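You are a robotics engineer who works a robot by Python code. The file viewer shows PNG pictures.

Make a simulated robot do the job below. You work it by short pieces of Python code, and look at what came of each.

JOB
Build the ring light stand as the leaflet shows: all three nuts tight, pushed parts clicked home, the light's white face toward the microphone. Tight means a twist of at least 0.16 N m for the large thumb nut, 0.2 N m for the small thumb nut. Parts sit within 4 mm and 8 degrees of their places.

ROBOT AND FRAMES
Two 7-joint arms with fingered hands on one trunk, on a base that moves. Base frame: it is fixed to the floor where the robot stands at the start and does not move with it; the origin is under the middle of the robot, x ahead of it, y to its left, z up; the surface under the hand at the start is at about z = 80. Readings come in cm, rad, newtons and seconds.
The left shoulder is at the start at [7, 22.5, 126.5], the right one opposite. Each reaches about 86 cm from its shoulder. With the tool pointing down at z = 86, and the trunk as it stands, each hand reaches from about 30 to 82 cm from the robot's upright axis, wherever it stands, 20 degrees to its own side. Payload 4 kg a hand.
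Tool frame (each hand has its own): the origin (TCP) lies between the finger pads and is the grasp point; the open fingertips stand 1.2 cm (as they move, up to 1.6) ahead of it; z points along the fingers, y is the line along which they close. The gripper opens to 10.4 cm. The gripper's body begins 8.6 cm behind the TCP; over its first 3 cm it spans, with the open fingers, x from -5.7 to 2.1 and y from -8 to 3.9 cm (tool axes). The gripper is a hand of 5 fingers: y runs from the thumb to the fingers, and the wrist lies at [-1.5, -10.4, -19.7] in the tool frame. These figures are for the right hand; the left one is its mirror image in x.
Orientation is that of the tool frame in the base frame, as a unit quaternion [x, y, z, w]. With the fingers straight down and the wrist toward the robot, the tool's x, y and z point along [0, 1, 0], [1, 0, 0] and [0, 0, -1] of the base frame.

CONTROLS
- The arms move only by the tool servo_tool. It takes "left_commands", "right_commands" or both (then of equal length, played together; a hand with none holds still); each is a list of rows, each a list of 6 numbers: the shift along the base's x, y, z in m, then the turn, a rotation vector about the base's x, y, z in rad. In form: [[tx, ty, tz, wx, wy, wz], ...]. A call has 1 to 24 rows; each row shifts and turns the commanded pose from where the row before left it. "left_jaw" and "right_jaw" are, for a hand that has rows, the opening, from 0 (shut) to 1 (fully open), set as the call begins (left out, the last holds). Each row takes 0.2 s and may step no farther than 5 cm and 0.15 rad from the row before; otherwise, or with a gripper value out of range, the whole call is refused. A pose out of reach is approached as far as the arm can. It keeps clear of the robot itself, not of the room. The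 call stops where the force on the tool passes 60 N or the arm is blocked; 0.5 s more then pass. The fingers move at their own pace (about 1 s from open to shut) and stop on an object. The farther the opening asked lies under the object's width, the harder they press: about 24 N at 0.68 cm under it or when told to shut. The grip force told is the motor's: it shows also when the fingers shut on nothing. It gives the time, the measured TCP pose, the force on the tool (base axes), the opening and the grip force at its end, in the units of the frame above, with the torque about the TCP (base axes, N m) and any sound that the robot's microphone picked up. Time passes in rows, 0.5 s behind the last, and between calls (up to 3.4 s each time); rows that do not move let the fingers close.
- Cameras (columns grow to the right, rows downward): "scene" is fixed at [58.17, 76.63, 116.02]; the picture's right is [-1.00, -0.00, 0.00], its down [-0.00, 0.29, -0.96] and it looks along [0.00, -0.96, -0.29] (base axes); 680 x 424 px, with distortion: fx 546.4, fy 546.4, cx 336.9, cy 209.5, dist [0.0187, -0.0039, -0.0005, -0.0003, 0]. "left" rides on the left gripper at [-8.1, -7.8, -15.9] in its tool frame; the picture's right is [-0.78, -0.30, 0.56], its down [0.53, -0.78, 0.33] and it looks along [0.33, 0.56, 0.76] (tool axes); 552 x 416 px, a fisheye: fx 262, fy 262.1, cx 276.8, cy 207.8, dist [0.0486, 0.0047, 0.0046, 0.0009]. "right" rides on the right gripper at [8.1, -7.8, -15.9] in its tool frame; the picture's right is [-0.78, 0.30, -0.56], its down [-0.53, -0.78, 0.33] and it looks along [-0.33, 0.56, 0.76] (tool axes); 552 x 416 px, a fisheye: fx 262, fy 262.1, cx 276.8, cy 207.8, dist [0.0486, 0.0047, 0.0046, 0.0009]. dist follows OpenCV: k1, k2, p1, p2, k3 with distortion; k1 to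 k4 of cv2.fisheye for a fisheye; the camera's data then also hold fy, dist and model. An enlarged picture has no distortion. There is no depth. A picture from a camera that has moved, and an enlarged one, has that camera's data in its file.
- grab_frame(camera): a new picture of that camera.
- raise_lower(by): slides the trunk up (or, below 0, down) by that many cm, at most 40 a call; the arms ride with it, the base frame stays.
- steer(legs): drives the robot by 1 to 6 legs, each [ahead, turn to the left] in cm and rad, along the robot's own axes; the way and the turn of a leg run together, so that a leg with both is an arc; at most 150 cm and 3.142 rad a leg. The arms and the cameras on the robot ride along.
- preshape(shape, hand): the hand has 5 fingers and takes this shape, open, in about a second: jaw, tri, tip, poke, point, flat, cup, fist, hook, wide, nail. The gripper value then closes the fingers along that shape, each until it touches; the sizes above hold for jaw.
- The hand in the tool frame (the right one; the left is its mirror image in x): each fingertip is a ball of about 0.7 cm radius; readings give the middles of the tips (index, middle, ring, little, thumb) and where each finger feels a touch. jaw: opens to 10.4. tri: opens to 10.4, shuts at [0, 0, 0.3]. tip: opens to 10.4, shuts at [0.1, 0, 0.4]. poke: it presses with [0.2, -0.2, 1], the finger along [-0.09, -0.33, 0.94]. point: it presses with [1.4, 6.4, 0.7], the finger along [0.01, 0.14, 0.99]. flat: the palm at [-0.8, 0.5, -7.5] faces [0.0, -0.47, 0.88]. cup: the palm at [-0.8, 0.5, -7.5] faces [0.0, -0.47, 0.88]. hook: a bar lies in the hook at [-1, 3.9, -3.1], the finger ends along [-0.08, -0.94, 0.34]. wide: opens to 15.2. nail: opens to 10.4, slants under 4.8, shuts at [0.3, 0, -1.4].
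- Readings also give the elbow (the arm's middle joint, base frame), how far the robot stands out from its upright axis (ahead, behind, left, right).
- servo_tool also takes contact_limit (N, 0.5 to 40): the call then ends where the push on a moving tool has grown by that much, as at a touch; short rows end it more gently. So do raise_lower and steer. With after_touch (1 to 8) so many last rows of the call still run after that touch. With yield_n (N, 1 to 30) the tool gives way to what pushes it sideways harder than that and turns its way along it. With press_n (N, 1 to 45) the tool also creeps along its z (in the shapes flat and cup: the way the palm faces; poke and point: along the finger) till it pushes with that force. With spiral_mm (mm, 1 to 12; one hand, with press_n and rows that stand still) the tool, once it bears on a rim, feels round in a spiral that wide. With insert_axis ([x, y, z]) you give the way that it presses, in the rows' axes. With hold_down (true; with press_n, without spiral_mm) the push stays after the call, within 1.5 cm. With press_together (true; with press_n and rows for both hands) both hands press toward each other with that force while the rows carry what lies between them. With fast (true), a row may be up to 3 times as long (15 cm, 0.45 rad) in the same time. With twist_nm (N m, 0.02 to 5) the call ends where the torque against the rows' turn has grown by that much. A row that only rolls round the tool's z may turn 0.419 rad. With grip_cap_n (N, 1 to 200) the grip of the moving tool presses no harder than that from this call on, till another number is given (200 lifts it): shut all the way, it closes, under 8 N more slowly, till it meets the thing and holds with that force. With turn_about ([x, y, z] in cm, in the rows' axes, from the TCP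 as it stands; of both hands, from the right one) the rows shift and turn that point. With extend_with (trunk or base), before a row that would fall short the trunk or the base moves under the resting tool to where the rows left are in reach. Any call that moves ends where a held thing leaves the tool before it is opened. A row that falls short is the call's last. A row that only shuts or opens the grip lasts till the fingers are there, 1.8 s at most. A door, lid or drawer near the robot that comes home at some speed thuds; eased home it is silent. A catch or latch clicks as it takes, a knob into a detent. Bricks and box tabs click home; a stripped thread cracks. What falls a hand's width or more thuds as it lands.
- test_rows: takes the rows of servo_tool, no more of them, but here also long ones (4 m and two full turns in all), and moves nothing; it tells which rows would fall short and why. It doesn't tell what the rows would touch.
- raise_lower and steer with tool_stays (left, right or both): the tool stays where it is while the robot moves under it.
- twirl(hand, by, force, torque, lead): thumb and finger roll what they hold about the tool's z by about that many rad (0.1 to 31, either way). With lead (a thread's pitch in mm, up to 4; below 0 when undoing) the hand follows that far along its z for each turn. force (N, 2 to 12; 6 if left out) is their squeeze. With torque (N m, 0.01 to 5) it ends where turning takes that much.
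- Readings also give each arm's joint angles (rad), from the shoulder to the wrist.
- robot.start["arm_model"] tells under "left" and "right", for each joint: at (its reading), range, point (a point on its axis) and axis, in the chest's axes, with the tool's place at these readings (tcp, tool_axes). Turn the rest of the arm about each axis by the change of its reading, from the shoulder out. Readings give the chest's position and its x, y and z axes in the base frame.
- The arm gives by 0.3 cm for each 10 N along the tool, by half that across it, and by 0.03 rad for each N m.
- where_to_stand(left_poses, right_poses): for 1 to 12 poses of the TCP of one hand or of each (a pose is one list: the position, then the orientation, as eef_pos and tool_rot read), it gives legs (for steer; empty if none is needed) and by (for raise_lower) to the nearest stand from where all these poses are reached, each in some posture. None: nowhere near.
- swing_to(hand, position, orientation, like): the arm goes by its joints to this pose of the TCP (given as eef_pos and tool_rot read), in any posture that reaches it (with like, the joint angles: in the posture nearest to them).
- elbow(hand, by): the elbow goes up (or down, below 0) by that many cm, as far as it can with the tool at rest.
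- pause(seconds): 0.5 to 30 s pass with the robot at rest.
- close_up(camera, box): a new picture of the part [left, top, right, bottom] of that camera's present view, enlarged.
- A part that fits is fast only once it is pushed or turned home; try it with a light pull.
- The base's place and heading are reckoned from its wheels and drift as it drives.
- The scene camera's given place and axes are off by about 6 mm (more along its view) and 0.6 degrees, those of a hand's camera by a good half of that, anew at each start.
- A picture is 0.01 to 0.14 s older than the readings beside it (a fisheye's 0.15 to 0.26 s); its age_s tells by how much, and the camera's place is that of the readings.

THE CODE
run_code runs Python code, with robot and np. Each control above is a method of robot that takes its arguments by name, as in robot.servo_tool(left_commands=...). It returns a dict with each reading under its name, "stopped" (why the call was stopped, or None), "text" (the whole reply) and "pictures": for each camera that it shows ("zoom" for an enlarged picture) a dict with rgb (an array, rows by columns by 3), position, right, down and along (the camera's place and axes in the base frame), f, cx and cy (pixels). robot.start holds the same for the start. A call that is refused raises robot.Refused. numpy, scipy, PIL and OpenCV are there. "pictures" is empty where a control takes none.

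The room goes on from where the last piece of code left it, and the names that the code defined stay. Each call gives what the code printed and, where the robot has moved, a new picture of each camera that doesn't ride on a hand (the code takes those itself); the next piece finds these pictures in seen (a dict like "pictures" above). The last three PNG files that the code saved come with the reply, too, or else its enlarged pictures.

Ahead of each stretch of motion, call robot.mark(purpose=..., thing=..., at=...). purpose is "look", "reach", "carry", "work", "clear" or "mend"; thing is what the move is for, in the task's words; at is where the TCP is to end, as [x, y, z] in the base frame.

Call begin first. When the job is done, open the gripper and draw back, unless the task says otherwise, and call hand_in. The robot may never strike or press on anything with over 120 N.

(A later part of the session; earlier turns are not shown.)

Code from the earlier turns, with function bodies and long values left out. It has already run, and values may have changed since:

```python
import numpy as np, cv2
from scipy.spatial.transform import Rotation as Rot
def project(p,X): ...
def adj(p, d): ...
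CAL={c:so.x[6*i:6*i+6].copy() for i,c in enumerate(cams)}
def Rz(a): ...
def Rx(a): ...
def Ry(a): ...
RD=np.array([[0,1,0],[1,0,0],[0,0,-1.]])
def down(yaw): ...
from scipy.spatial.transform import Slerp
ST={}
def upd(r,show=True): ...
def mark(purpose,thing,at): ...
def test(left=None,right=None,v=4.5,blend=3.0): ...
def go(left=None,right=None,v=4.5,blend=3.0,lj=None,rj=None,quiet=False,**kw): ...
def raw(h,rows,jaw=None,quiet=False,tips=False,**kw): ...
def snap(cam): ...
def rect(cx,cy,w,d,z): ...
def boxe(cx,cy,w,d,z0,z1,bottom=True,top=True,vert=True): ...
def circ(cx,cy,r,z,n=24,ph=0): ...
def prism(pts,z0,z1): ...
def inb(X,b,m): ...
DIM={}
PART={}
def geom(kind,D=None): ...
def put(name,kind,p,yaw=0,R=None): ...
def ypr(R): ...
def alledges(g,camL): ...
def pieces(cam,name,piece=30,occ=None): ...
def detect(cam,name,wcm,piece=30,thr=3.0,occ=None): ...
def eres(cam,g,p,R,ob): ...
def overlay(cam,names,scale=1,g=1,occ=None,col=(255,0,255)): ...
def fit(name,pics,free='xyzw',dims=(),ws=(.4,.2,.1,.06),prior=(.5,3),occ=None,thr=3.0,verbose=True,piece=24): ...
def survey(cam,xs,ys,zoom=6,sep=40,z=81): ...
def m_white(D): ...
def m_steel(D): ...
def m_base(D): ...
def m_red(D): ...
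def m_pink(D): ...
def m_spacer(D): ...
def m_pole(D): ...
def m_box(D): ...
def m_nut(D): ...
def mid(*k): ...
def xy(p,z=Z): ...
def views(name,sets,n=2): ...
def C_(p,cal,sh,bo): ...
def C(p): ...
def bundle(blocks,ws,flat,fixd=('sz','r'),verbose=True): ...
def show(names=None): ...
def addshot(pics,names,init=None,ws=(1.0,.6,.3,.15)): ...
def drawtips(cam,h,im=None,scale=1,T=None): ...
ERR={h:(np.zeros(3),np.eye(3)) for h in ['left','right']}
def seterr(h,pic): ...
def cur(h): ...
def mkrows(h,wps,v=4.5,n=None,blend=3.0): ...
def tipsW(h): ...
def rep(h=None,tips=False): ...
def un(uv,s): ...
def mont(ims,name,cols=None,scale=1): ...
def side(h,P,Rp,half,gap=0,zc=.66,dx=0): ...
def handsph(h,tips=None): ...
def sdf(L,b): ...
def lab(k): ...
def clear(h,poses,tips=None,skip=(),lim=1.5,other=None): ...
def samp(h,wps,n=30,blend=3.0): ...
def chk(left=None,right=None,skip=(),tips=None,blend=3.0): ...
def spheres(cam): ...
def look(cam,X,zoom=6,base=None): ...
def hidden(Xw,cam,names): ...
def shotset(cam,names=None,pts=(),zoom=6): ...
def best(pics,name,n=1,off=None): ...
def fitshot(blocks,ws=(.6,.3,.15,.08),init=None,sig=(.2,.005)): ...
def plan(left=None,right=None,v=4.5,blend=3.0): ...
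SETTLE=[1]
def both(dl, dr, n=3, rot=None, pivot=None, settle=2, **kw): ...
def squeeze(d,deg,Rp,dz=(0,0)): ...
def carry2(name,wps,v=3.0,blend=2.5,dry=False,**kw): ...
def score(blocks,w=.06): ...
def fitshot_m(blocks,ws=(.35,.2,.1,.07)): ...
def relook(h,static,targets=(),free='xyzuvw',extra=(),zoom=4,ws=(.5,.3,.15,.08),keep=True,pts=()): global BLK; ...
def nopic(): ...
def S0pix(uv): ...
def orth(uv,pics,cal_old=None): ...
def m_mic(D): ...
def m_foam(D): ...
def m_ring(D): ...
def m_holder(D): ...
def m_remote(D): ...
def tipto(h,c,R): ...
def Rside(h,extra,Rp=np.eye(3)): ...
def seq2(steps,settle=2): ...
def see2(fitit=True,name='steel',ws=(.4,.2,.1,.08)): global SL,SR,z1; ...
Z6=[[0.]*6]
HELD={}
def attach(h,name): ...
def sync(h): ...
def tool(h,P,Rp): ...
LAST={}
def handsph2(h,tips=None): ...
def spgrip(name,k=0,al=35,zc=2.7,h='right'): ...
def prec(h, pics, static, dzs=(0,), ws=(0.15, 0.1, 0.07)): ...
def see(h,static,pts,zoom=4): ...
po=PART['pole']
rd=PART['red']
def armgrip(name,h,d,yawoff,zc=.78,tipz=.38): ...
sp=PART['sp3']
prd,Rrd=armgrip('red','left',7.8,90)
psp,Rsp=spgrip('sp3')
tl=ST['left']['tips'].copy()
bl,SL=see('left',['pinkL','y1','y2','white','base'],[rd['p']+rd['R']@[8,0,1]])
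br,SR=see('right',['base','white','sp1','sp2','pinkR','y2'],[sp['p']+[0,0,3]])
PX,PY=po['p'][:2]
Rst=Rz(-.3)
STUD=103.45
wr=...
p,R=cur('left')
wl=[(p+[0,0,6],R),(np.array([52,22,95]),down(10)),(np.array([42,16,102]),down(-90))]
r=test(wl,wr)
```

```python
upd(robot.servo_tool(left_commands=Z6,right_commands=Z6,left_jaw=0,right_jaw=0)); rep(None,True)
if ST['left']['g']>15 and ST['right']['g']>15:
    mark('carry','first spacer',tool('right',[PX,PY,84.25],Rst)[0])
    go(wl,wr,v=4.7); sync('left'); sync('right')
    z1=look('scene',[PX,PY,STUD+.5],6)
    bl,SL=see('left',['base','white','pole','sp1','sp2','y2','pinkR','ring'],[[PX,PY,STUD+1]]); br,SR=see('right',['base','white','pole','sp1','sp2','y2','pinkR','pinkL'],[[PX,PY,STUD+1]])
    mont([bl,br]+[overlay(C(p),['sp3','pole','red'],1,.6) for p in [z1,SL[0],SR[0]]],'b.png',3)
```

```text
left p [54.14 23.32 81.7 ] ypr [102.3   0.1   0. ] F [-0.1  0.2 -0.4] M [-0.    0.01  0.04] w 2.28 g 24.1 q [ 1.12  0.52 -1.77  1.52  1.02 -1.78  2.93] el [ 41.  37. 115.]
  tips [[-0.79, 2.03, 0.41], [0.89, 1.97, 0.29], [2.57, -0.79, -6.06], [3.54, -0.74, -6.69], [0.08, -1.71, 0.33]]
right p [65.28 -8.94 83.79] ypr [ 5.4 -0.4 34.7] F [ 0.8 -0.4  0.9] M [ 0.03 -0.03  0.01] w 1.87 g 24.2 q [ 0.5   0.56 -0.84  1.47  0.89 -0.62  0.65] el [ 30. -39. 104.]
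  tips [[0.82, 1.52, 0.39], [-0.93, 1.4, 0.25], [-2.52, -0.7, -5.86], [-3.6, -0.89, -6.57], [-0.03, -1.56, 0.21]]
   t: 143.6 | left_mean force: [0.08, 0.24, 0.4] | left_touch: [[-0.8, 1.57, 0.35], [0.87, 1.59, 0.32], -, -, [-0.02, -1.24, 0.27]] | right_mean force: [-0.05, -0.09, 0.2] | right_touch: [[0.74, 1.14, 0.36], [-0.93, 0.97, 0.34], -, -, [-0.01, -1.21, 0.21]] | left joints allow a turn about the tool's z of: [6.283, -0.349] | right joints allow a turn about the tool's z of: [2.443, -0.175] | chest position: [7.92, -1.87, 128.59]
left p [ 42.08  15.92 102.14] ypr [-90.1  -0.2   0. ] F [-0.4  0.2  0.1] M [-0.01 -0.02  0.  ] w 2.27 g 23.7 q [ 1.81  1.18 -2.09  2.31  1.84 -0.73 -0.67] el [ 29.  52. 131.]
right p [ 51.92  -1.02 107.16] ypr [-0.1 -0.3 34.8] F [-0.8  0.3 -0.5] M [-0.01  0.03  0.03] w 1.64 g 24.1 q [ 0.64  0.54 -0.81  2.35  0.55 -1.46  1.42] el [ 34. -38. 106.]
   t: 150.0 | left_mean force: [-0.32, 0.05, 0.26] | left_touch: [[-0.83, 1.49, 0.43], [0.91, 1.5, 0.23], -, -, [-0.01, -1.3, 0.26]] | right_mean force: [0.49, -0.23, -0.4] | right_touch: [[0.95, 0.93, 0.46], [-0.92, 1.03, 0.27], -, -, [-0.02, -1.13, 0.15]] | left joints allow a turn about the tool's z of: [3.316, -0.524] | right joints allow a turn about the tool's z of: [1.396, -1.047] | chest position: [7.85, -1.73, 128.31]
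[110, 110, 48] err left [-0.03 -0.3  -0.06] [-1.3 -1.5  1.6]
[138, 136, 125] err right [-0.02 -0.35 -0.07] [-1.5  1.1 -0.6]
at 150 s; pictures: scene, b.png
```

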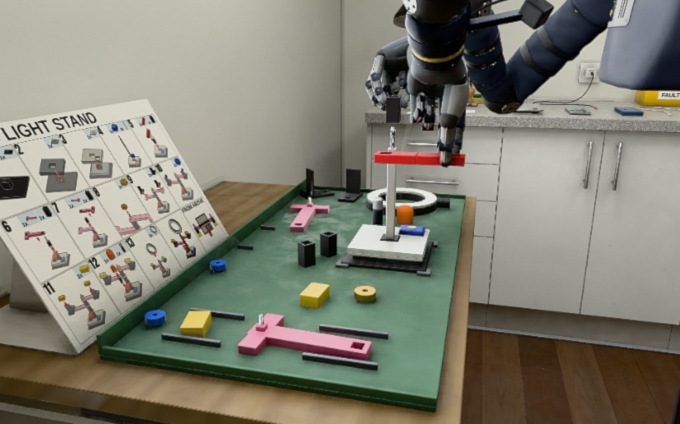

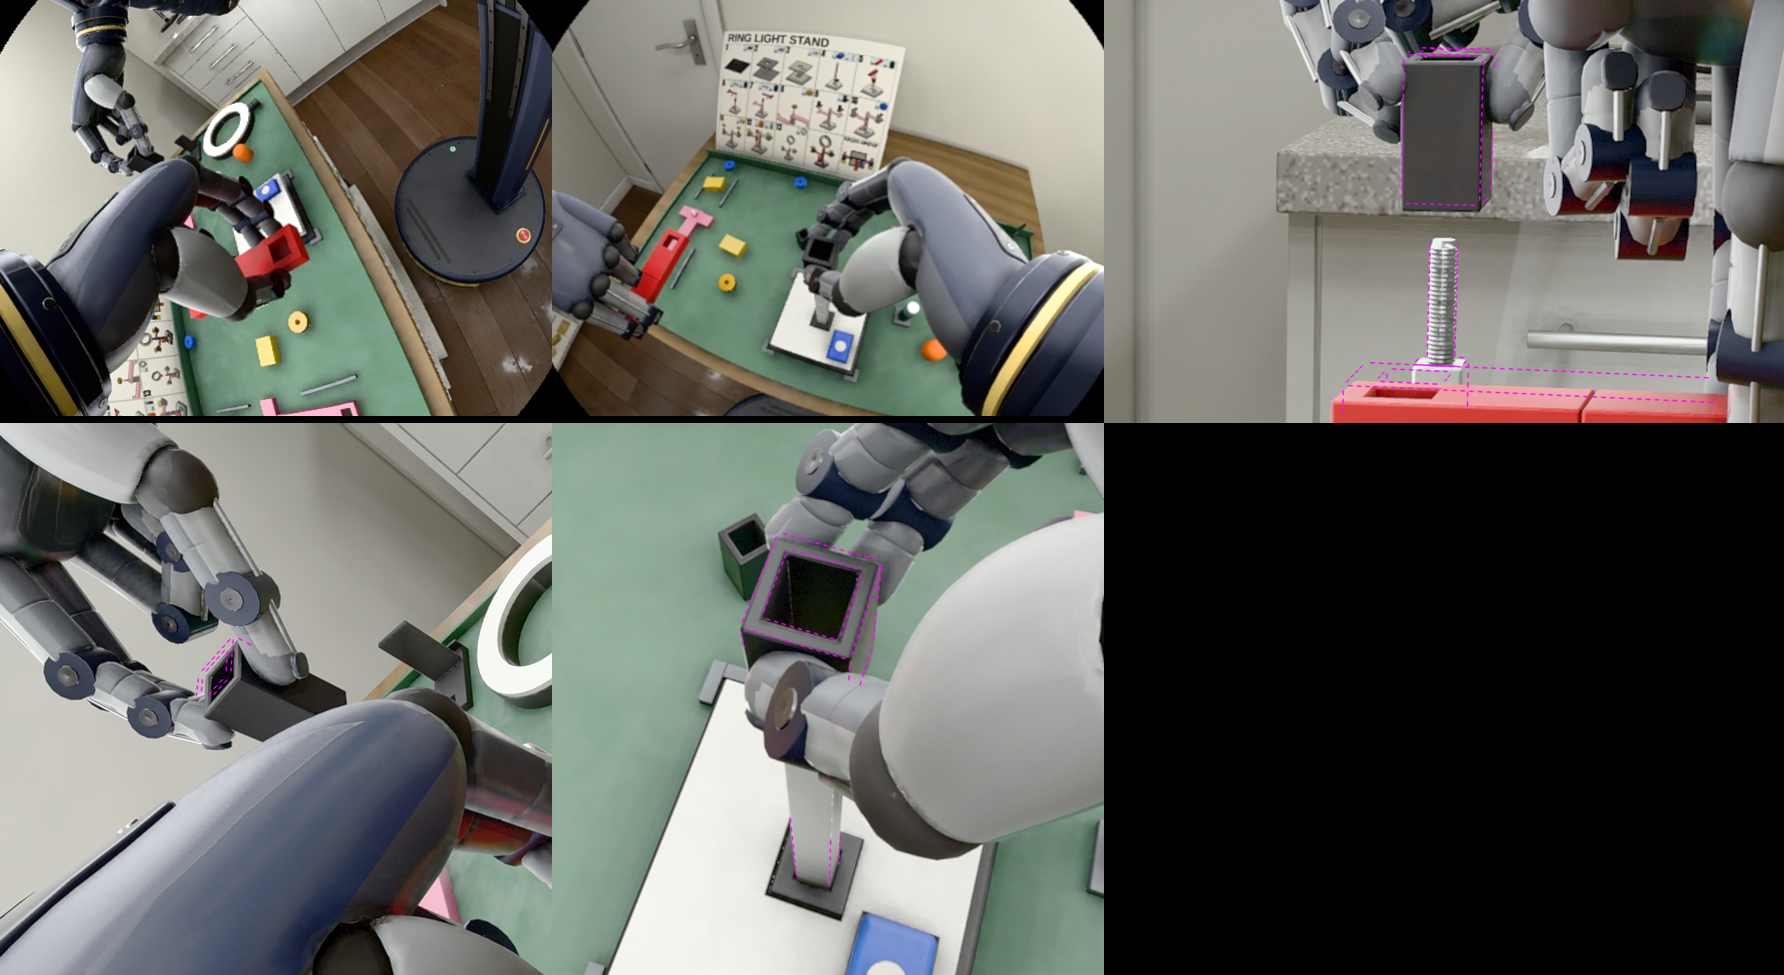

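```python
def nosph(p): q=dict(p); q.pop('sph',None); return q
fit('sp3',[z1,SR[0],SL[0]],'xyzuvw',ws=(.25,.12,.07),prior=(.3,2)); attach('right','sp3'); print(HELD['right'][1])
SH=81.5+18.35
go(None,[tool('right',[PX,PY,STUD+.1],Rst),tool('right',[PX,PY,SH+.4],Rst)],v=1.0,blend=.2,contact_limit=3); sync('right')
z1=look('scene',[PX,PY,STUD-1],6)
br,SR=see('right',['base','white','pole','sp1','sp2','y2','pinkR','pinkL'],[[PX,PY,STUD]])
zr=look('right',[PX,PY,STUD+.5],8); zr['shot']=SR[0]['shot']
zl=look('left',[PX,PY,STUD-1],6); zl['shot']=SL[0]['shot']
fit('sp3',[z1,zr],'xyzuvw',ws=(.2,.1,.07),prior=(.3,2)); attach('right','sp3'); print(HELD['right'][1])
def drawcirc(cam,im,c,r,col=(0,255,255),scale=1):
    th=np.arange(20)*np.pi/10
    for u in (project(cam,np.array(c)+r*np.c_[np.cos(th),np.sin(th),0*th])+.5)*scale-.5: cv2.circle(im,(int(round(u[0])),int(round(u[1]))),1,col,-1)
    return im
mont([overlay(C(z1),['sp3','pole'],1,.6),drawcirc(C(zr),overlay(C(zr),['sp3'],1,.6),[PX,PY,STUD],.3),overlay(C(zl),['sp3','pole'],1,.6)],'b.png',3)
```

```text
sp3 [ 51.761  -0.729 104.214] ypr [ 0.29  0.99 -1.49] {} n [31, 33, 5] med [0.54, 0.52, 0.55] sd [0.012 0.013 0.013 0.004 0.004 0.007]
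[-1.55  -0.156  2.647]
right p [ 51.9   -1.02 103.26] ypr [-1.3 -0.6 36.2] F [-0.3  0.1 -0.8] M [ 0.   -0.01  0.  ] w 1.66 g 24.7 q [ 0.53  0.58 -0.85  2.32  0.43 -1.31  1.43] el [ 31. -39. 105.]
   t: 152.7 | left_mean force: [0.16, -0.03, -0.41] | left_touch: [[-0.93, 1.52, 0.39], [1.03, 1.47, 0.33], -, -, [0.0, -1.31, 0.3]] | right_mean force: [0.3, 0.16, -0.17] | right_touch: [[0.83, 1.02, 0.4], [-0.9, 1.0, 0.37], -, -, [0.16, -1.23, 0.15]] | right joints allow a turn about the tool's z of: [1.571, -0.873] | chest position: [7.84, -1.75, 128.33]
[150, 150, 150] err right [-0.04 -0.21  0.01] [-5.7  0.3 -2.9]
sp3 [ 51.766  -0.641 100.189] ypr [-1.76  1.9  -0.9 ] {} n [28, 73] med [0.64, 0.97] sd [0.013 0.009 0.009 0.002 0.003 0.005]
[-1.664 -0.156  2.686]
at 153 s; pictures: scene, b.png
```

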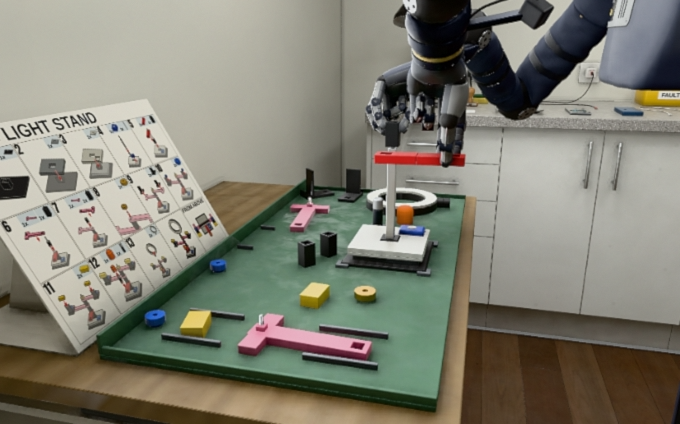

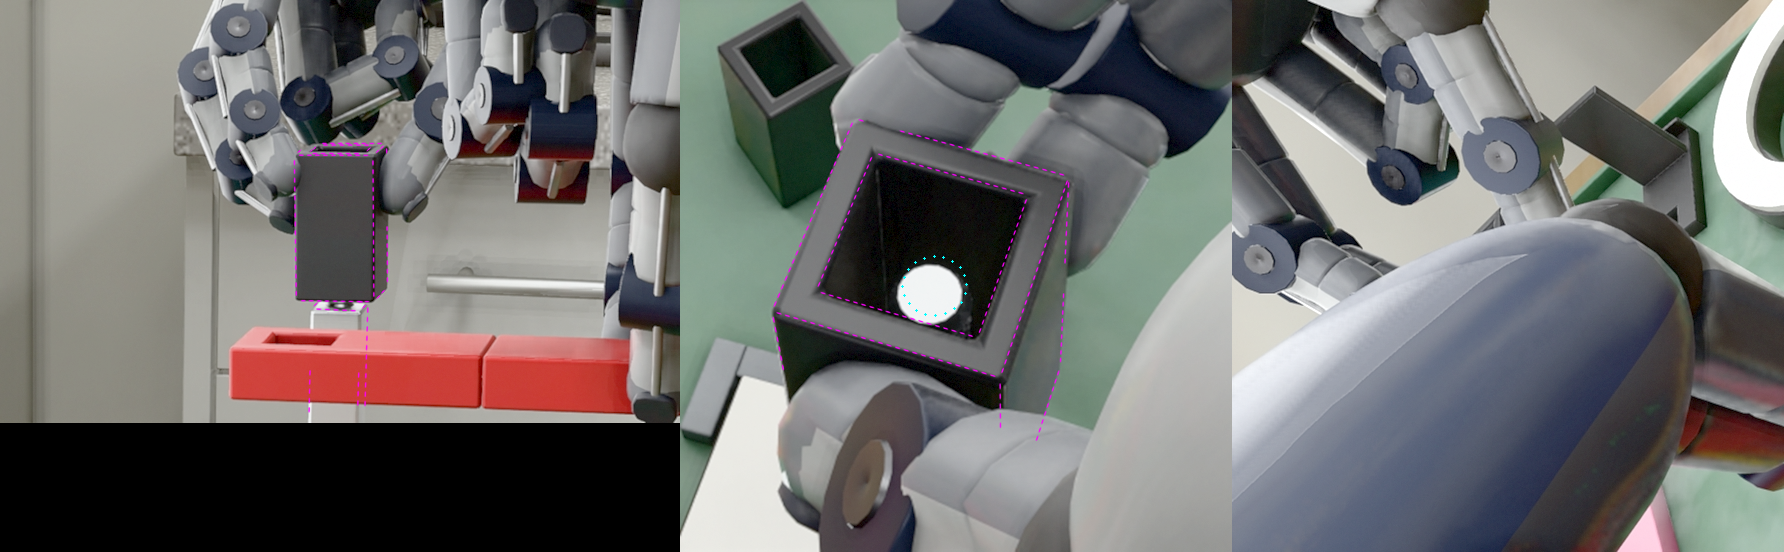

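```python
sp['R']=Slerp([0,1],Rot.from_matrix([sp['R'],Rst]))(.4).as_matrix(); attach('right','sp3')
x,y=sp['p'][0]+.02,sp['p'][1]-.03
go(None,[tool('right',[x,y,SH-1.5],Rst)],v=.5,contact_limit=4); sync('right'); print(sp['p'])
if sp['p'][2]<SH-1:
    go(None,[tool('right',[x,y,85.5],Rst)],v=2.5); sync('right'); print(sp['p'])
    go(None,[tool('right',[x,y,83.8],Rst)],v=.5,contact_limit=4); sync('right'); print(sp['p'])
z1=look('scene',sp['p']+[0,0,2],6); mont([overlay(C(z1),['sp3','pole','base'],1,.6)],'b.png',3)
```

```text
right p [ 51.85  -0.98 102.83] ypr [-0.9 -1.7 36.3] F [-0.6 -0.4  0.2] M [-0.06 -0.    0.01] w 1.62 g 24.0 q [ 0.51  0.59 -0.85  2.32  0.41 -1.28  1.42] el [ 31. -40. 104.]
   t: 154.1 | left_touch: [[-1.01, 1.44, 0.4], [1.05, 1.52, 0.22], -, -, [0.07, -1.23, 0.27]] | right_touch: [[0.91, 1.05, 0.46], [-0.94, 0.96, 0.32], -, -, [0.17, -1.18, 0.17]] | right joints allow a turn about the tool's z of: [1.571, -0.873] | chest position: [7.83, -1.74, 128.33] | stopped in row 4 (right hand): the force on the tool changed by as much as was asked; the commanded pose now lies on the row's line, as far along as the tool got
[51.793 -0.736 99.679]
at 154 s; pictures: scene, b.png
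```

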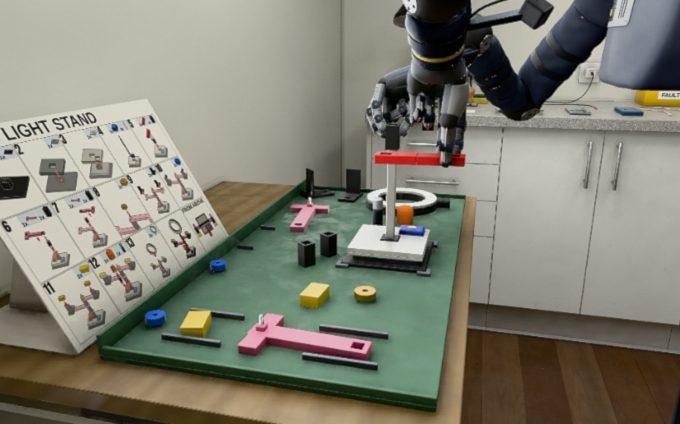

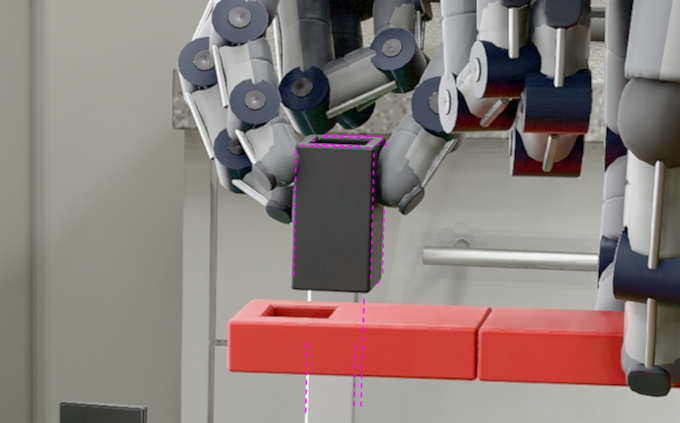

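```python
br,SR=see('right',['base','white','pole','sp1','sp2','y2','pinkR','pinkL'],[[PX,PY,STUD]])
zr=look('right',[PX,PY,STUD+.3],8); zr['shot']=SR[0]['shot']
fit('sp3',[z1,zr],'xyzuvw',ws=(.2,.1,.07),prior=(.3,2)); attach('right','sp3'); print(HELD['right'][1], sp['p']+sp['R']@[0,0,3.6])
zb=look('right',[PX,PY,STUD],4); zb['shot']=SR[0]['shot']
mont([overlay(C(z1),['sp3','pole'],1,.6),drawcirc(C(zr),overlay(C(zr),['sp3'],1,.5),[PX,PY,STUD],.3),overlay(C(nosph(zb)),['sp3','pole'],1,.6)],'b.png',3)
```

```text
[161, 161, 161] err right [ 0.03 -0.1   0.1 ] [-7.7  1.5 -1.8]
sp3 [51.777 -0.668 99.744] ypr [-0.15  1.64 -0.65] {} n [22, 73] med [0.61, 1.08] sd [0.017 0.014 0.011 0.004 0.005 0.005]
[-1.702 -0.239  2.68 ] [ 51.88   -0.627 103.343]
at 154 s; pictures: b.png
```

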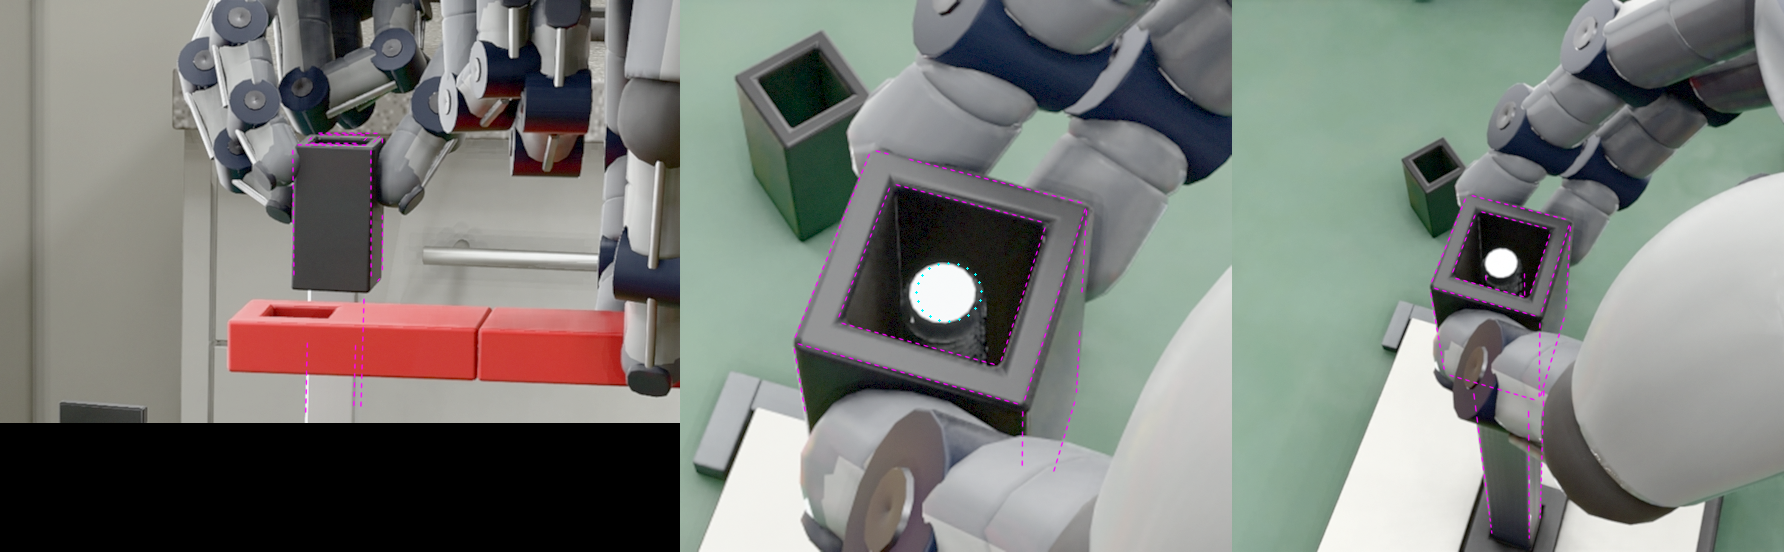

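```python
p0=cur('right')[0].copy()
raw('right',[[0,-.05,.15,-.012,0,0],[0.02,-.04,0,-.01,0,0]],quiet=True)
raw('right',[[0,0,-.3]]*6,contact_limit=4); sync('right'); print(sp['p'])
```

```text
right p [ 51.9   -0.89 101.43] ypr [-0.8 -1.4 35.3] F [-0.3  0.1  1.2] M [0.   0.   0.03] w 1.58 g 23.7 q [ 0.48  0.59 -0.87  2.3   0.38 -1.25  1.4 ] el [ 30. -39. 104.]
   t: 156.3 | left_touch: [[-0.92, 1.39, 0.44], [0.92, 1.42, 0.29], -, -, [-0.12, -1.41, 0.22]] | right_touch: [[0.86, 1.0, 0.27], [-0.91, 0.93, 0.42], -, -, [-0.01, -1.25, 0.29]] | right joints allow a turn about the tool's z of: [1.571, -0.873] | chest position: [7.84, -1.74, 128.33]
[51.737 -0.733 98.252]
at 156 s; pictures: scene
```

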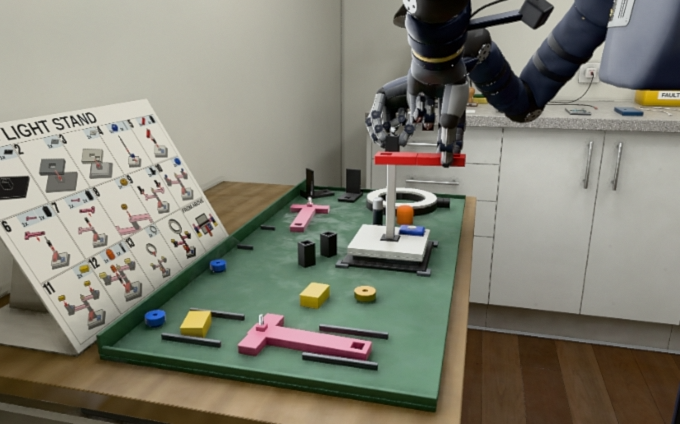

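```python
p,R=cur('right'); wr=[(p+[0.03,0.03,83.6-sp['p'][2]],R)]; chk(None,wr,skip=['pole','base'])
go(None,wr,v=2.0,contact_limit=5); sync('right'); print(sp['p'])
z1=look('scene',sp['p']+[0,0,2],6); fit('sp3',[z1],'xz',dims=['t'],ws=(.3,.15,.07)); mont([overlay(C(z1),['sp3','pole','base'],1,.6)],'b.png',3)
```

```text
clear right {'white': (-0.4, 'held', 29), 'steel': (0.92, 'held', 29), 'remote': (1.2, 'held', 27)}
right p [52.07 -0.91 87.57] ypr [-0.9 -1.3 35.2] F [0.2 0.5 1. ] M [ 0.01 -0.02 -0.02] w 1.57 g 24.3 q [ 0.26  0.58 -0.94  2.    0.16 -0.86  1.38] el [ 24. -39. 101.]
   t: 162.8 | left_touch: [[-0.87, 1.47, 0.28], [0.88, 1.5, 0.28], -, -, [-0.05, -1.42, 0.33]] | right_touch: [[0.95, 1.04, 0.24], [-0.77, 1.01, 0.29], -, -, [0.11, -1.24, 0.31]] | right joints allow a turn about the tool's z of: [2.094, -5.76] | chest position: [7.8, -1.87, 128.31] | stopped in row 11 (right hand): the force on the tool changed by as much as was asked; the commanded pose now lies on the row's line, as far along as the tool got
[51.902 -0.76  84.392]
sp3 [51.783 -0.76  84.296] ypr [-0.22  1.97 -1.64] {'t': 3.921} n [21] med [0.63] sd [0.015 0.263 0.265]
at 163 s; pictures: scene, b.png
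```

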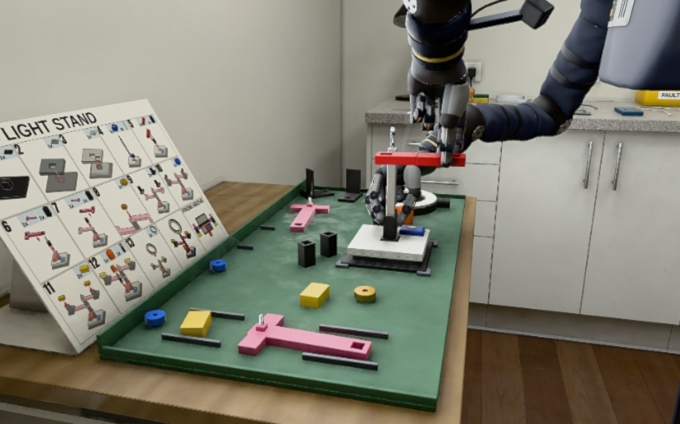

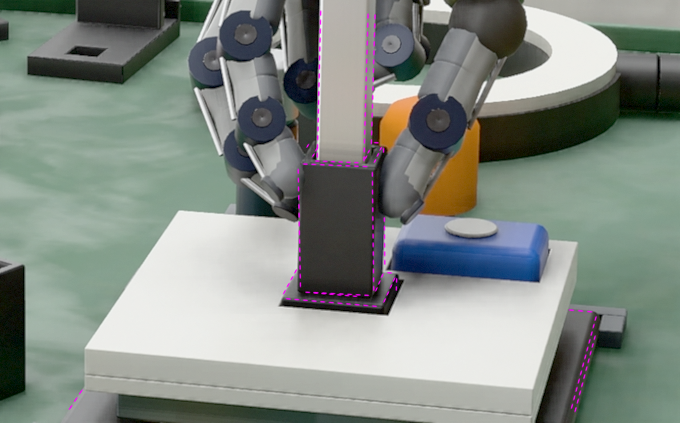

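```python
DIM['spacer']['t']=4.03; del HELD['right']; put('sp3','spacer',[51.8,-.72,84.25],-.3)
def vcam(h,p,R):
    b=snap(h); c=adj(b,CAL[h]); p0,R0=ST[h]['p'],ST[h]['R']; Q=R@R0.T; q=dict(c)
    q['position']=p+Q@(c['position']-p0)
    for k in ['right','down','along']: q[k]=Q@c[k]
    S=handsph(h)[:-2]; q['sph']=np.c_[p+S[:,:3]@R.T,np.where(S[:,3]>3,S[:,3]-1,S[:,3]+.1)]; return q
def vis(h,p,R,X):
    q=vcam(h,np.array(p,float),R); X=np.array(X,float); print(np.round(p,1),q['position'].round(1),project(q,X).round(0).tolist(),hidden(X,q,[]))
Xs=[[PX,PY,SH],[PX,PY,STUD],[PX-5,PY,SH]]
for p,y in [([62,-8,95],0),([62,-6,97],10),([64,-3,98],25),([60,-8,98],0),([63,0,99],20)]: vis('right',p,Rz(y)@Rx(35)@RD,Xs)
zs=look('scene',rd['p']+[-4,0,.5],5); zl=look('left',rd['p']+[-8.5,0,.5],4); zl['shot']=SL[0]['shot']; zr=None
rd['R']=Rot.from_rotvec([0,.06,0]).as_matrix()@rd['R']; rd['p']=rd['p']+[.2,0,-.55]
fit('red',[zs,zl],'xyzuvw',ws=(.3,.15,.07),prior=(.4,3)); attach('left','red'); print(HELD['left'][1])
mont([overlay(C(p),['red'],1,.8) for p in [zs,zl]],'b.png',3)
```

```text
[62 -8 95] [ 54.2 -10.5 112.6] [[84.0, 337.0], [36.0, 320.0], [47.0, 418.0]] [False False False]
[62 -6 97] [ 54.7  -9.8 114.6] [[115.0, 329.0], [79.0, 314.0], [72.0, 394.0]] [False False False]
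[64 -3 98] [ 58.   -8.6 115.6] [[114.0, 344.0], [79.0, 333.0], [63.0, 390.0]] [False False False]
[60 -8 98] [ 52.2 -10.5 115.6] [[126.0, 317.0], [94.0, 301.0], [93.0, 387.0]] [False False False]
[63  0 99] [ 56.5  -5.  116.6] [[170.0, 383.0], [144.0, 384.0], [119.0, 438.0]] [False False False]
red [ 50.33   15.425 100.856] ypr [179.17  -1.32   1.57] {} n [55, 19] med [0.27, 0.75] sd [0.012 0.074 0.016 0.003 0.002 0.009]
[8.365 0.424 1.504]
at 163 s; pictures: b.png
```

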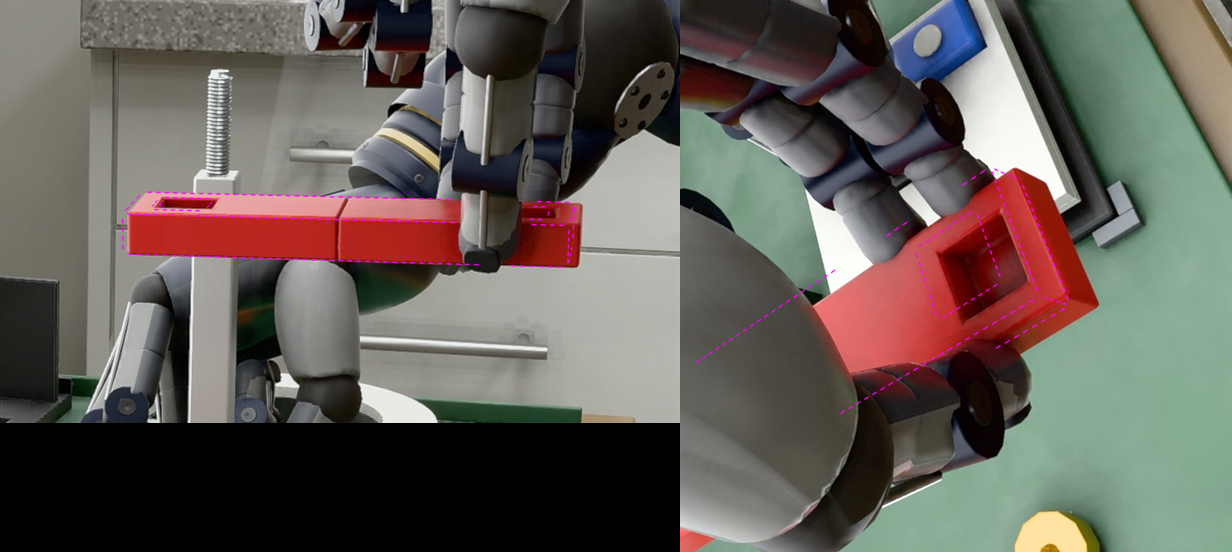

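```python
def fitm(name,pics,free='xyzuvw',d=.3,ws=(.25,.12,.07),prior=(.5,4),starts=None,**kw):
    pt=PART[name]; p0,R0=pt['p'].copy(),pt['R'].copy(); res=[]
    for p in pics: p['occ']=list(PART)
    st_=starts or [(0,0,0)]+[tuple(s*d*np.eye(3)[k]) for k in range(3) if 'xyz'[k] in free for s in (-1,1)]
    for s in st_:
        pt['p'],pt['R']=p0+s,R0.copy(); fit(name,pics,free,ws=ws,prior=prior,verbose=False,**kw)
        res.append((score([(p,name) for p in pics]),pt['p'].copy(),pt['R'].copy()))
    res.sort(key=lambda r:-r[0]); pt['p'],pt['R']=res[0][1:]; print([round(r[0]) for r in res],end=' '); fit(name,pics,free,ws=ws[-1:],prior=prior,**kw)
p,R=cur('left'); rd['p']=p+R@[7.95,.1,1.45]; rd['R']=Rz(179.7)@Ry(-3)
fitm('red',[zs,zl]); attach('left','red'); print(HELD['left'][1])
mont([overlay(C(p),['red'],1,.8) for p in [zs,zl]],'b.png',3)
```

```text
[47, 47, 46, 46, 39, 35, 23] red [ 49.849  15.992 100.98 ] ypr [-178.9    -0.94    1.37] {} n [54, 25] med [0.16, 0.49] sd [0.009 0.097 0.02  0.003 0.002 0.01 ]
[ 7.887 -0.145  1.376]
at 163 s; pictures: b.png
```

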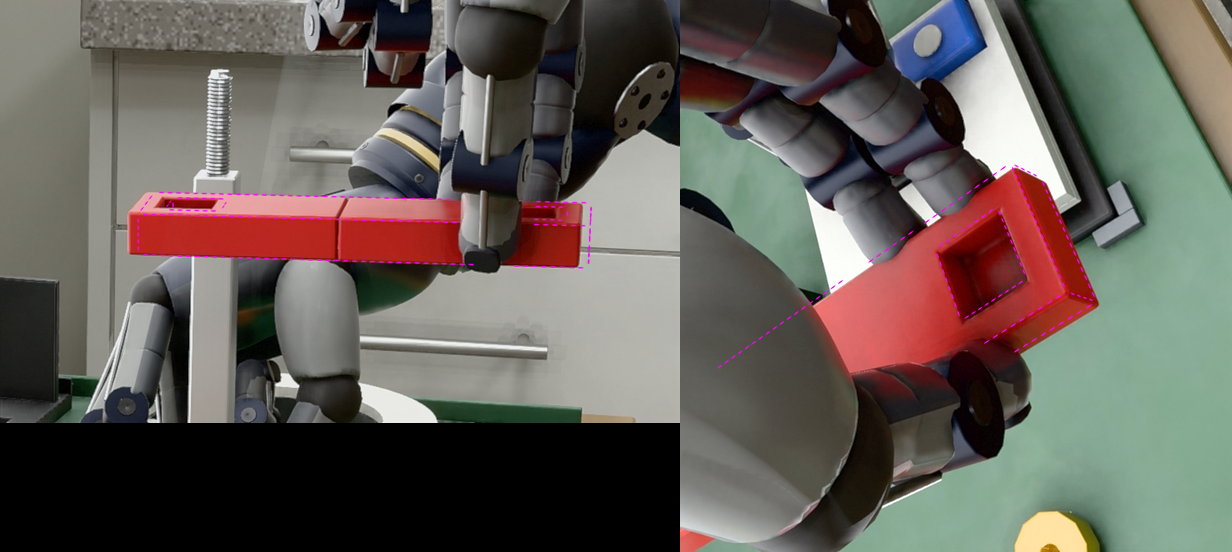

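```python
rd['p'][0]+=.25; attach('left','red')
Rred=Rz(179.7)
p,R=cur('right'); wr=[(p-R[:,2]*4+[0,-2,-1],R),(np.array([58,-8,94]),R),(np.array([62,-6,97]),Rz(10)@Rx(35)@RD)]
wl=[tool('left',[PX-1,9,STUD+2.5],Rred),tool('left',[PX,PY,STUD+2.5],Rred),tool('left',[PX,PY,STUD+.6],Rred)]
tr=ST['right']['tips'].copy(); tr[[0,1,4],1]=[2.8,2.8,-2.8]
clear('right',samp('right',wr),tr,other=samp('left',wl)); clear('left',samp('left',wl),other=samp('right',wr)); r=test(wl,wr,v=3)
if 'every row' in r['text']:
    mark('clear','first spacer',wr[-1][0]); raw('right',[[0,0,0]]*2,jaw=4.2/10.4,quiet=True)
    mark('carry','red arm',tool('left',[PX,PY,88.3],Rred)[0])
    go(wl,wr,v=3); sync('left')
    z1=look('scene',[PX-4,PY,STUD],5)
    br,SR=see('right',['base','white','pole','sp1','sp2','y2','pinkR','pinkL'],[[PX,PY,STUD]])
    fitm('red',[z1,SR[0]]); attach('left','red'); print(HELD['left'][1])
    mont([br]+[drawcirc(C(p),overlay(C(p),['red','pole'],1,.8),[PX,PY,STUD],.3) for p in [z1,SR[0]]],'b.png',3)
```

```text
clear right {'sp3': (0.71, 'thumb8', 0), 'pole': (1.13, 'thumb8', 0)}
clear left {'pole': (0.73, 'held', 29)}
11 rows: every row is in reach
left fingertips at the last pose, as now bent (base frame): [[41.1, -12.1, 104.8], [42.8, -12.5, 104.9], [44.8, -10.8, 111.8], [45.9, -11.1, 112.4], [42.8, -8.7, 104.9]]
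right fingertips at the last pose, as now bent (base frame): [[60.4, -19.2, 97.1], [60.3, -20.6, 96.1], [58.2, -25.9, 100.7], [57.9, -27.1, 100.4], [57.2, -19.7, 96.7]]
left p [ 43.62  -0.62 105.31] ypr [-91.1   1.    1. ] F [ 0.6  0.4 -0.7] M [-0.04  0.   -0.03] w 2.18 g 23.5 q [ 1.86  0.56 -2.    2.19  1.62 -0.59 -0.04] el [ 43.  39. 136.]
right p [61.89 -5.99 97.  ] ypr [ 9.8  0.2 35.1] F [-0.4  0.1 -0.2] M [-0.02  0.03  0.01] w 4.29 g 0.1 q [ 0.72  0.73 -0.97  1.84  0.92 -0.82  0.95] el [ 33. -43. 110.]
   t: 167.2 | left_mean force: [-0.12, -0.14, -0.26] | left_touch: [[-0.86, 1.42, 0.29], [0.85, 1.53, 0.3], -, -, [0.15, -1.42, 0.31]] | right_mean force: [-0.08, 0.04, 0.1] | left joints allow a turn about the tool's z of: [3.316, 0.0] | right joints allow a turn about the tool's z of: [2.443, -0.349] | chest position: [7.78, -1.79, 128.48]
[203, 202, 199] err right [-0.05 -0.17 -0.12] [-0.7 -0.8  0.6]
[102, 87, 72, 55, 52, 50, 49] red [ 51.785  -1.009 104.124] ypr [177.16  -0.26  -0.12] {} n [54, 122] med [0.24, 0.23] sd [0.008 0.009 0.006 0.003 0.001 0.002]
[8.148 0.254 1.32 ]
at 167 s; pictures: scene, b.png
```

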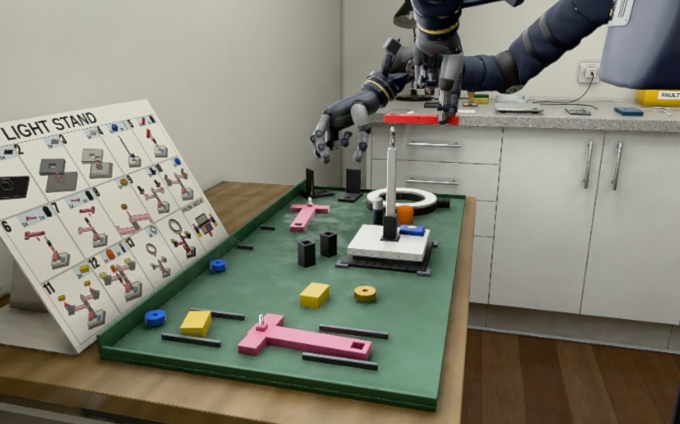

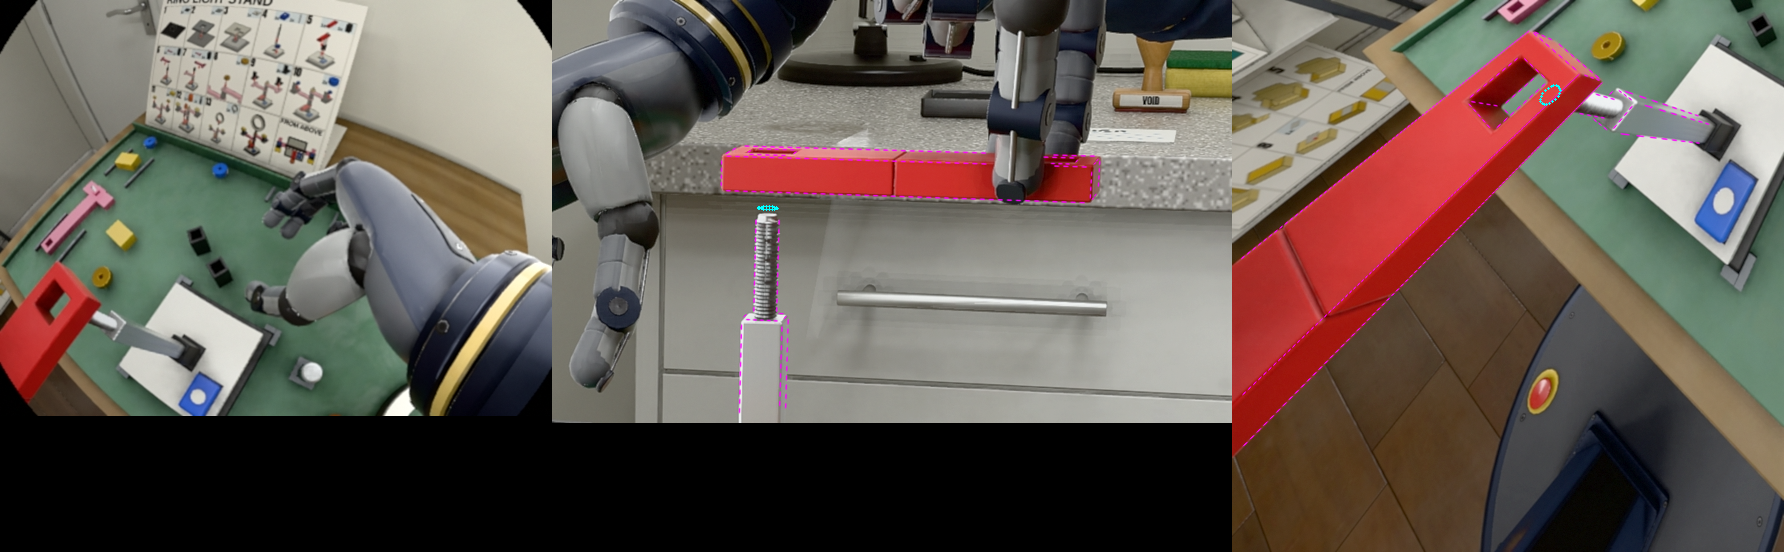

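```python
import inspect
rep(); show(); print(DIM); print(ERR)
S0=snap('scene'); s1=look('scene',[PX,PY,102],6); r1=look('right',[PX,PY,102.5],3); R0=snap('right'); L0=snap('left')
mont([overlay(C(s1),['red','pole'],1,.7),overlay(C(r1),['red','pole'],1,.7),S0,R0,L0],'b.png',2)
```

```text
left p [ 43.62  -0.62 105.31] ypr [-91.1   1.    1. ] F [ 0.6  0.4 -0.7] M [-0.04  0.   -0.03] w 2.18 g 23.5 q [ 1.86  0.56 -2.    2.19  1.62 -0.59 -0.04] el [ 43.  39. 136.]
right p [61.81 -6.05 96.78] ypr [ 9.9 -0.  35.4] F [-0.4  0.1 -0.2] M [-0.02  0.03  0.01] w 4.29 g 0.1 q [ 0.72  0.73 -0.97  1.84  0.92 -0.82  0.95] el [ 33. -43. 110.]
   t: 167.2 | left_mean force: [-0.12, -0.14, -0.26] | left_touch: [[-0.86, 1.42, 0.29], [0.85, 1.53, 0.3], -, -, [0.15, -1.42, 0.31]] | right_mean force: [-0.08, 0.04, 0.1] | left joints allow a turn about the tool's z of: [3.316, 0.0] | right joints allow a turn about the tool's z of: [2.443, -0.349] | chest position: [7.78, -1.79, 128.48]
white [51.78 -0.59 82.7 ] [-0.4 -0.   0.3]
steel [51.79 -0.66 81.62] [-0.2 -0.   0.2]
base [51.87 -0.69 80.83] [-0.3  0.  -0. ]
red [ 51.78  -1.01 104.12] [177.2  -0.3  -0.1]
pinkL [50.49 31.85 80.83] [-3.6 -0.   0. ]
pinkR [71.68 -9.71 80.83] [-83.6  -0.    0. ]
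sp1 [64.67  6.95 80.83] [-40.3   0.   -0. ]
sp2 [62.24  1.81 80.83] [-28.4   0.   -0. ]
sp3 [51.8  -0.72 84.25] [-0.3  0.   0. ]
pole [51.83 -0.69 81.5 ] [-0.3  0.   0. ]
y1 [71.85 31.57 80.83] [14.1 -0.  -0. ]
y2 [59.46 19.56 80.83] [-6.  0. -0.]
nutA [78.61 31.06 80.65] [0. 0. 0.]
nutB [78.53 12.49 80.65] [0. 0. 0.]
nutL [52.84 17.15 80.65] [0. 0. 0.]
mstand [ 56.32 -13.32  80.83] [0.1 0.  0. ]
mic [ 56.27 -13.14  80.93] [0. 0. 0.]
foam [ 51.66 -19.17  80.83] [0. 0. 0.]
remote [48.52 -4.37 83.21] [-0.1  0.3 -0.8]
ring [ 54.05 -31.12  80.83] [3.2 0.  0. ]
h1 [ 67.   -32.6   80.83] [85.  0.  0.]
h2 [ 73.6  -36.6   80.83] [-137.    0.    0.]
{'white': {'a': np.float64(12.442447205611288), 't': np.float64(1.2246961112863457), 'h': np.float64(3.1638326271044663), 'px': np.float64(-3.2096804258258493), 'py': np.float64(-3.822412889867818), 'pl': np.float64(4.5299331285722095), 'pw': np.float64(3.1274379568550574), 'pz': np.float64(0.45645534900154)}, 'steel': {'a': np.float64(11.070519428410412), 't': np.float64(0.9955049448910794), 'h': np.float64(3.1772678811450885)}, 'base': {'a': np.float64(13.879575237803893), 't': np.float64(0.6294248811892864), 'b': np.float64(2.9219171796319845), 'H': np.float64(3.3262244499902565), 'h': np.float64(1.5528266959765504)}, 'red': {'x0': np.float64(-1.3744113259636896), 'x1': np.float64(10.414855779299902), 'w': np.float64(2.772916766070297), 't': np.float64(1.1119915064686592), 'h': np.float64(1.5151434193725746), 'sx': np.float64(9.036981499961563), 's': np.float64(1.5483146030703099)}, 'pink': {'x0': np.float64(-1.3920851810740735), 'x1': np.float64(13.950820671716503), 'w': np.float64(2.818770680287328), 't': np.float64(1.0769128259695806), 'h': np.float64(1.465645886793898), 'sx': np.float64(12.544448465182407), 'tw': np.float64(2.3999040688279982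), 'tl': np.float64(8.428372324574228), 'k': np.float64(1.1564908390901583), 'kz': np.float64(1.7494696245274226), 'r': 0.3, 'sz': 3.3}, 'spacer': {'a': np.float64(2.1317960539453873), 't': 4.03, 'h': np.float64(1.5213750429380148)}, 'pole': {'a': np.float64(1.3475466040112205), 't': 18.35, 'r': np.float64(0.3789526566267301), 'sz': 21.93}, 'yellow': {'a': np.float64(2.8016431559716417), 'b': np.float64(4.421855299562642), 't': np.float64(1.7189302772325545)}, 'remote': {'a': 4.3, 'b': np.float64(2.945773646322417), 't': np.float64(1.6779005876996378), 'c': 0.08, 'br': np.float64(0.806096582705267)}, 'nutL': {'r': 1.6, 'z0': 0.4, 't': 1.5, 'h': 0.42}, 'nutS': {'r': 1.3, 'z0': 0.4, 't': 1.5, 'h': 0.32}, 'mic': {'r1': np.float64(0.9823046182283601), 'r2': np.float64(1.0005445004285265), 'z1': 0.9, 'z2': np.float64(4.468438713966995), 't': np.float64(6.490356852812131), 'k': 1.4}, 'foam': {'r1': np.float64(1.701170114570329), 'r2': 1.0, 'z1': 2.9, 't': 3.7}, 'ring': {'ro': np.float64(8.020650806958859), 'wo': np.float64(7.8339546317297595), 'ri': np.float64(5.196934828224851), 'wi': np.float64(5.402158079338902), 't1': np.float64(1.910704360644786), 't': np.float64(2.157762485915305), 'rs': 1.15, 'xe': np.float64(10.842859555416055), 'zc': 1.15}, 'holder': {'x0': -6.3, 'x1': 1.6, 'w': 3.8, 't': 0.8, 'h': 1.3, 'ux': -4.6, 'ut': 0.55, 'uw': 3.5, 'uz': 6.3, 'lt': 0.3, 'lz': 1.5}, 'mstand': {'a': np.float64(2.9943724781817544), 'b': np.float64(2.6995491823450584), 't': np.float64(0.7134259079843708)}}
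{'left': (array([-0.032, -0.297, -0.063]), array([[ 1.   , -0.002, -0.001],
       [ 0.002,  1.   ,  0.001],
       [ 0.001, -0.001,  1.   ]])), 'right': (array([-0.051, -0.167, -0.123]), array([[ 1.   , -0.001, -0.001],
       [ 0.001,  1.   ,  0.001],
       [ 0.001, -0.001,  1.   ]]))}
at 167 s; pictures: b.png
```

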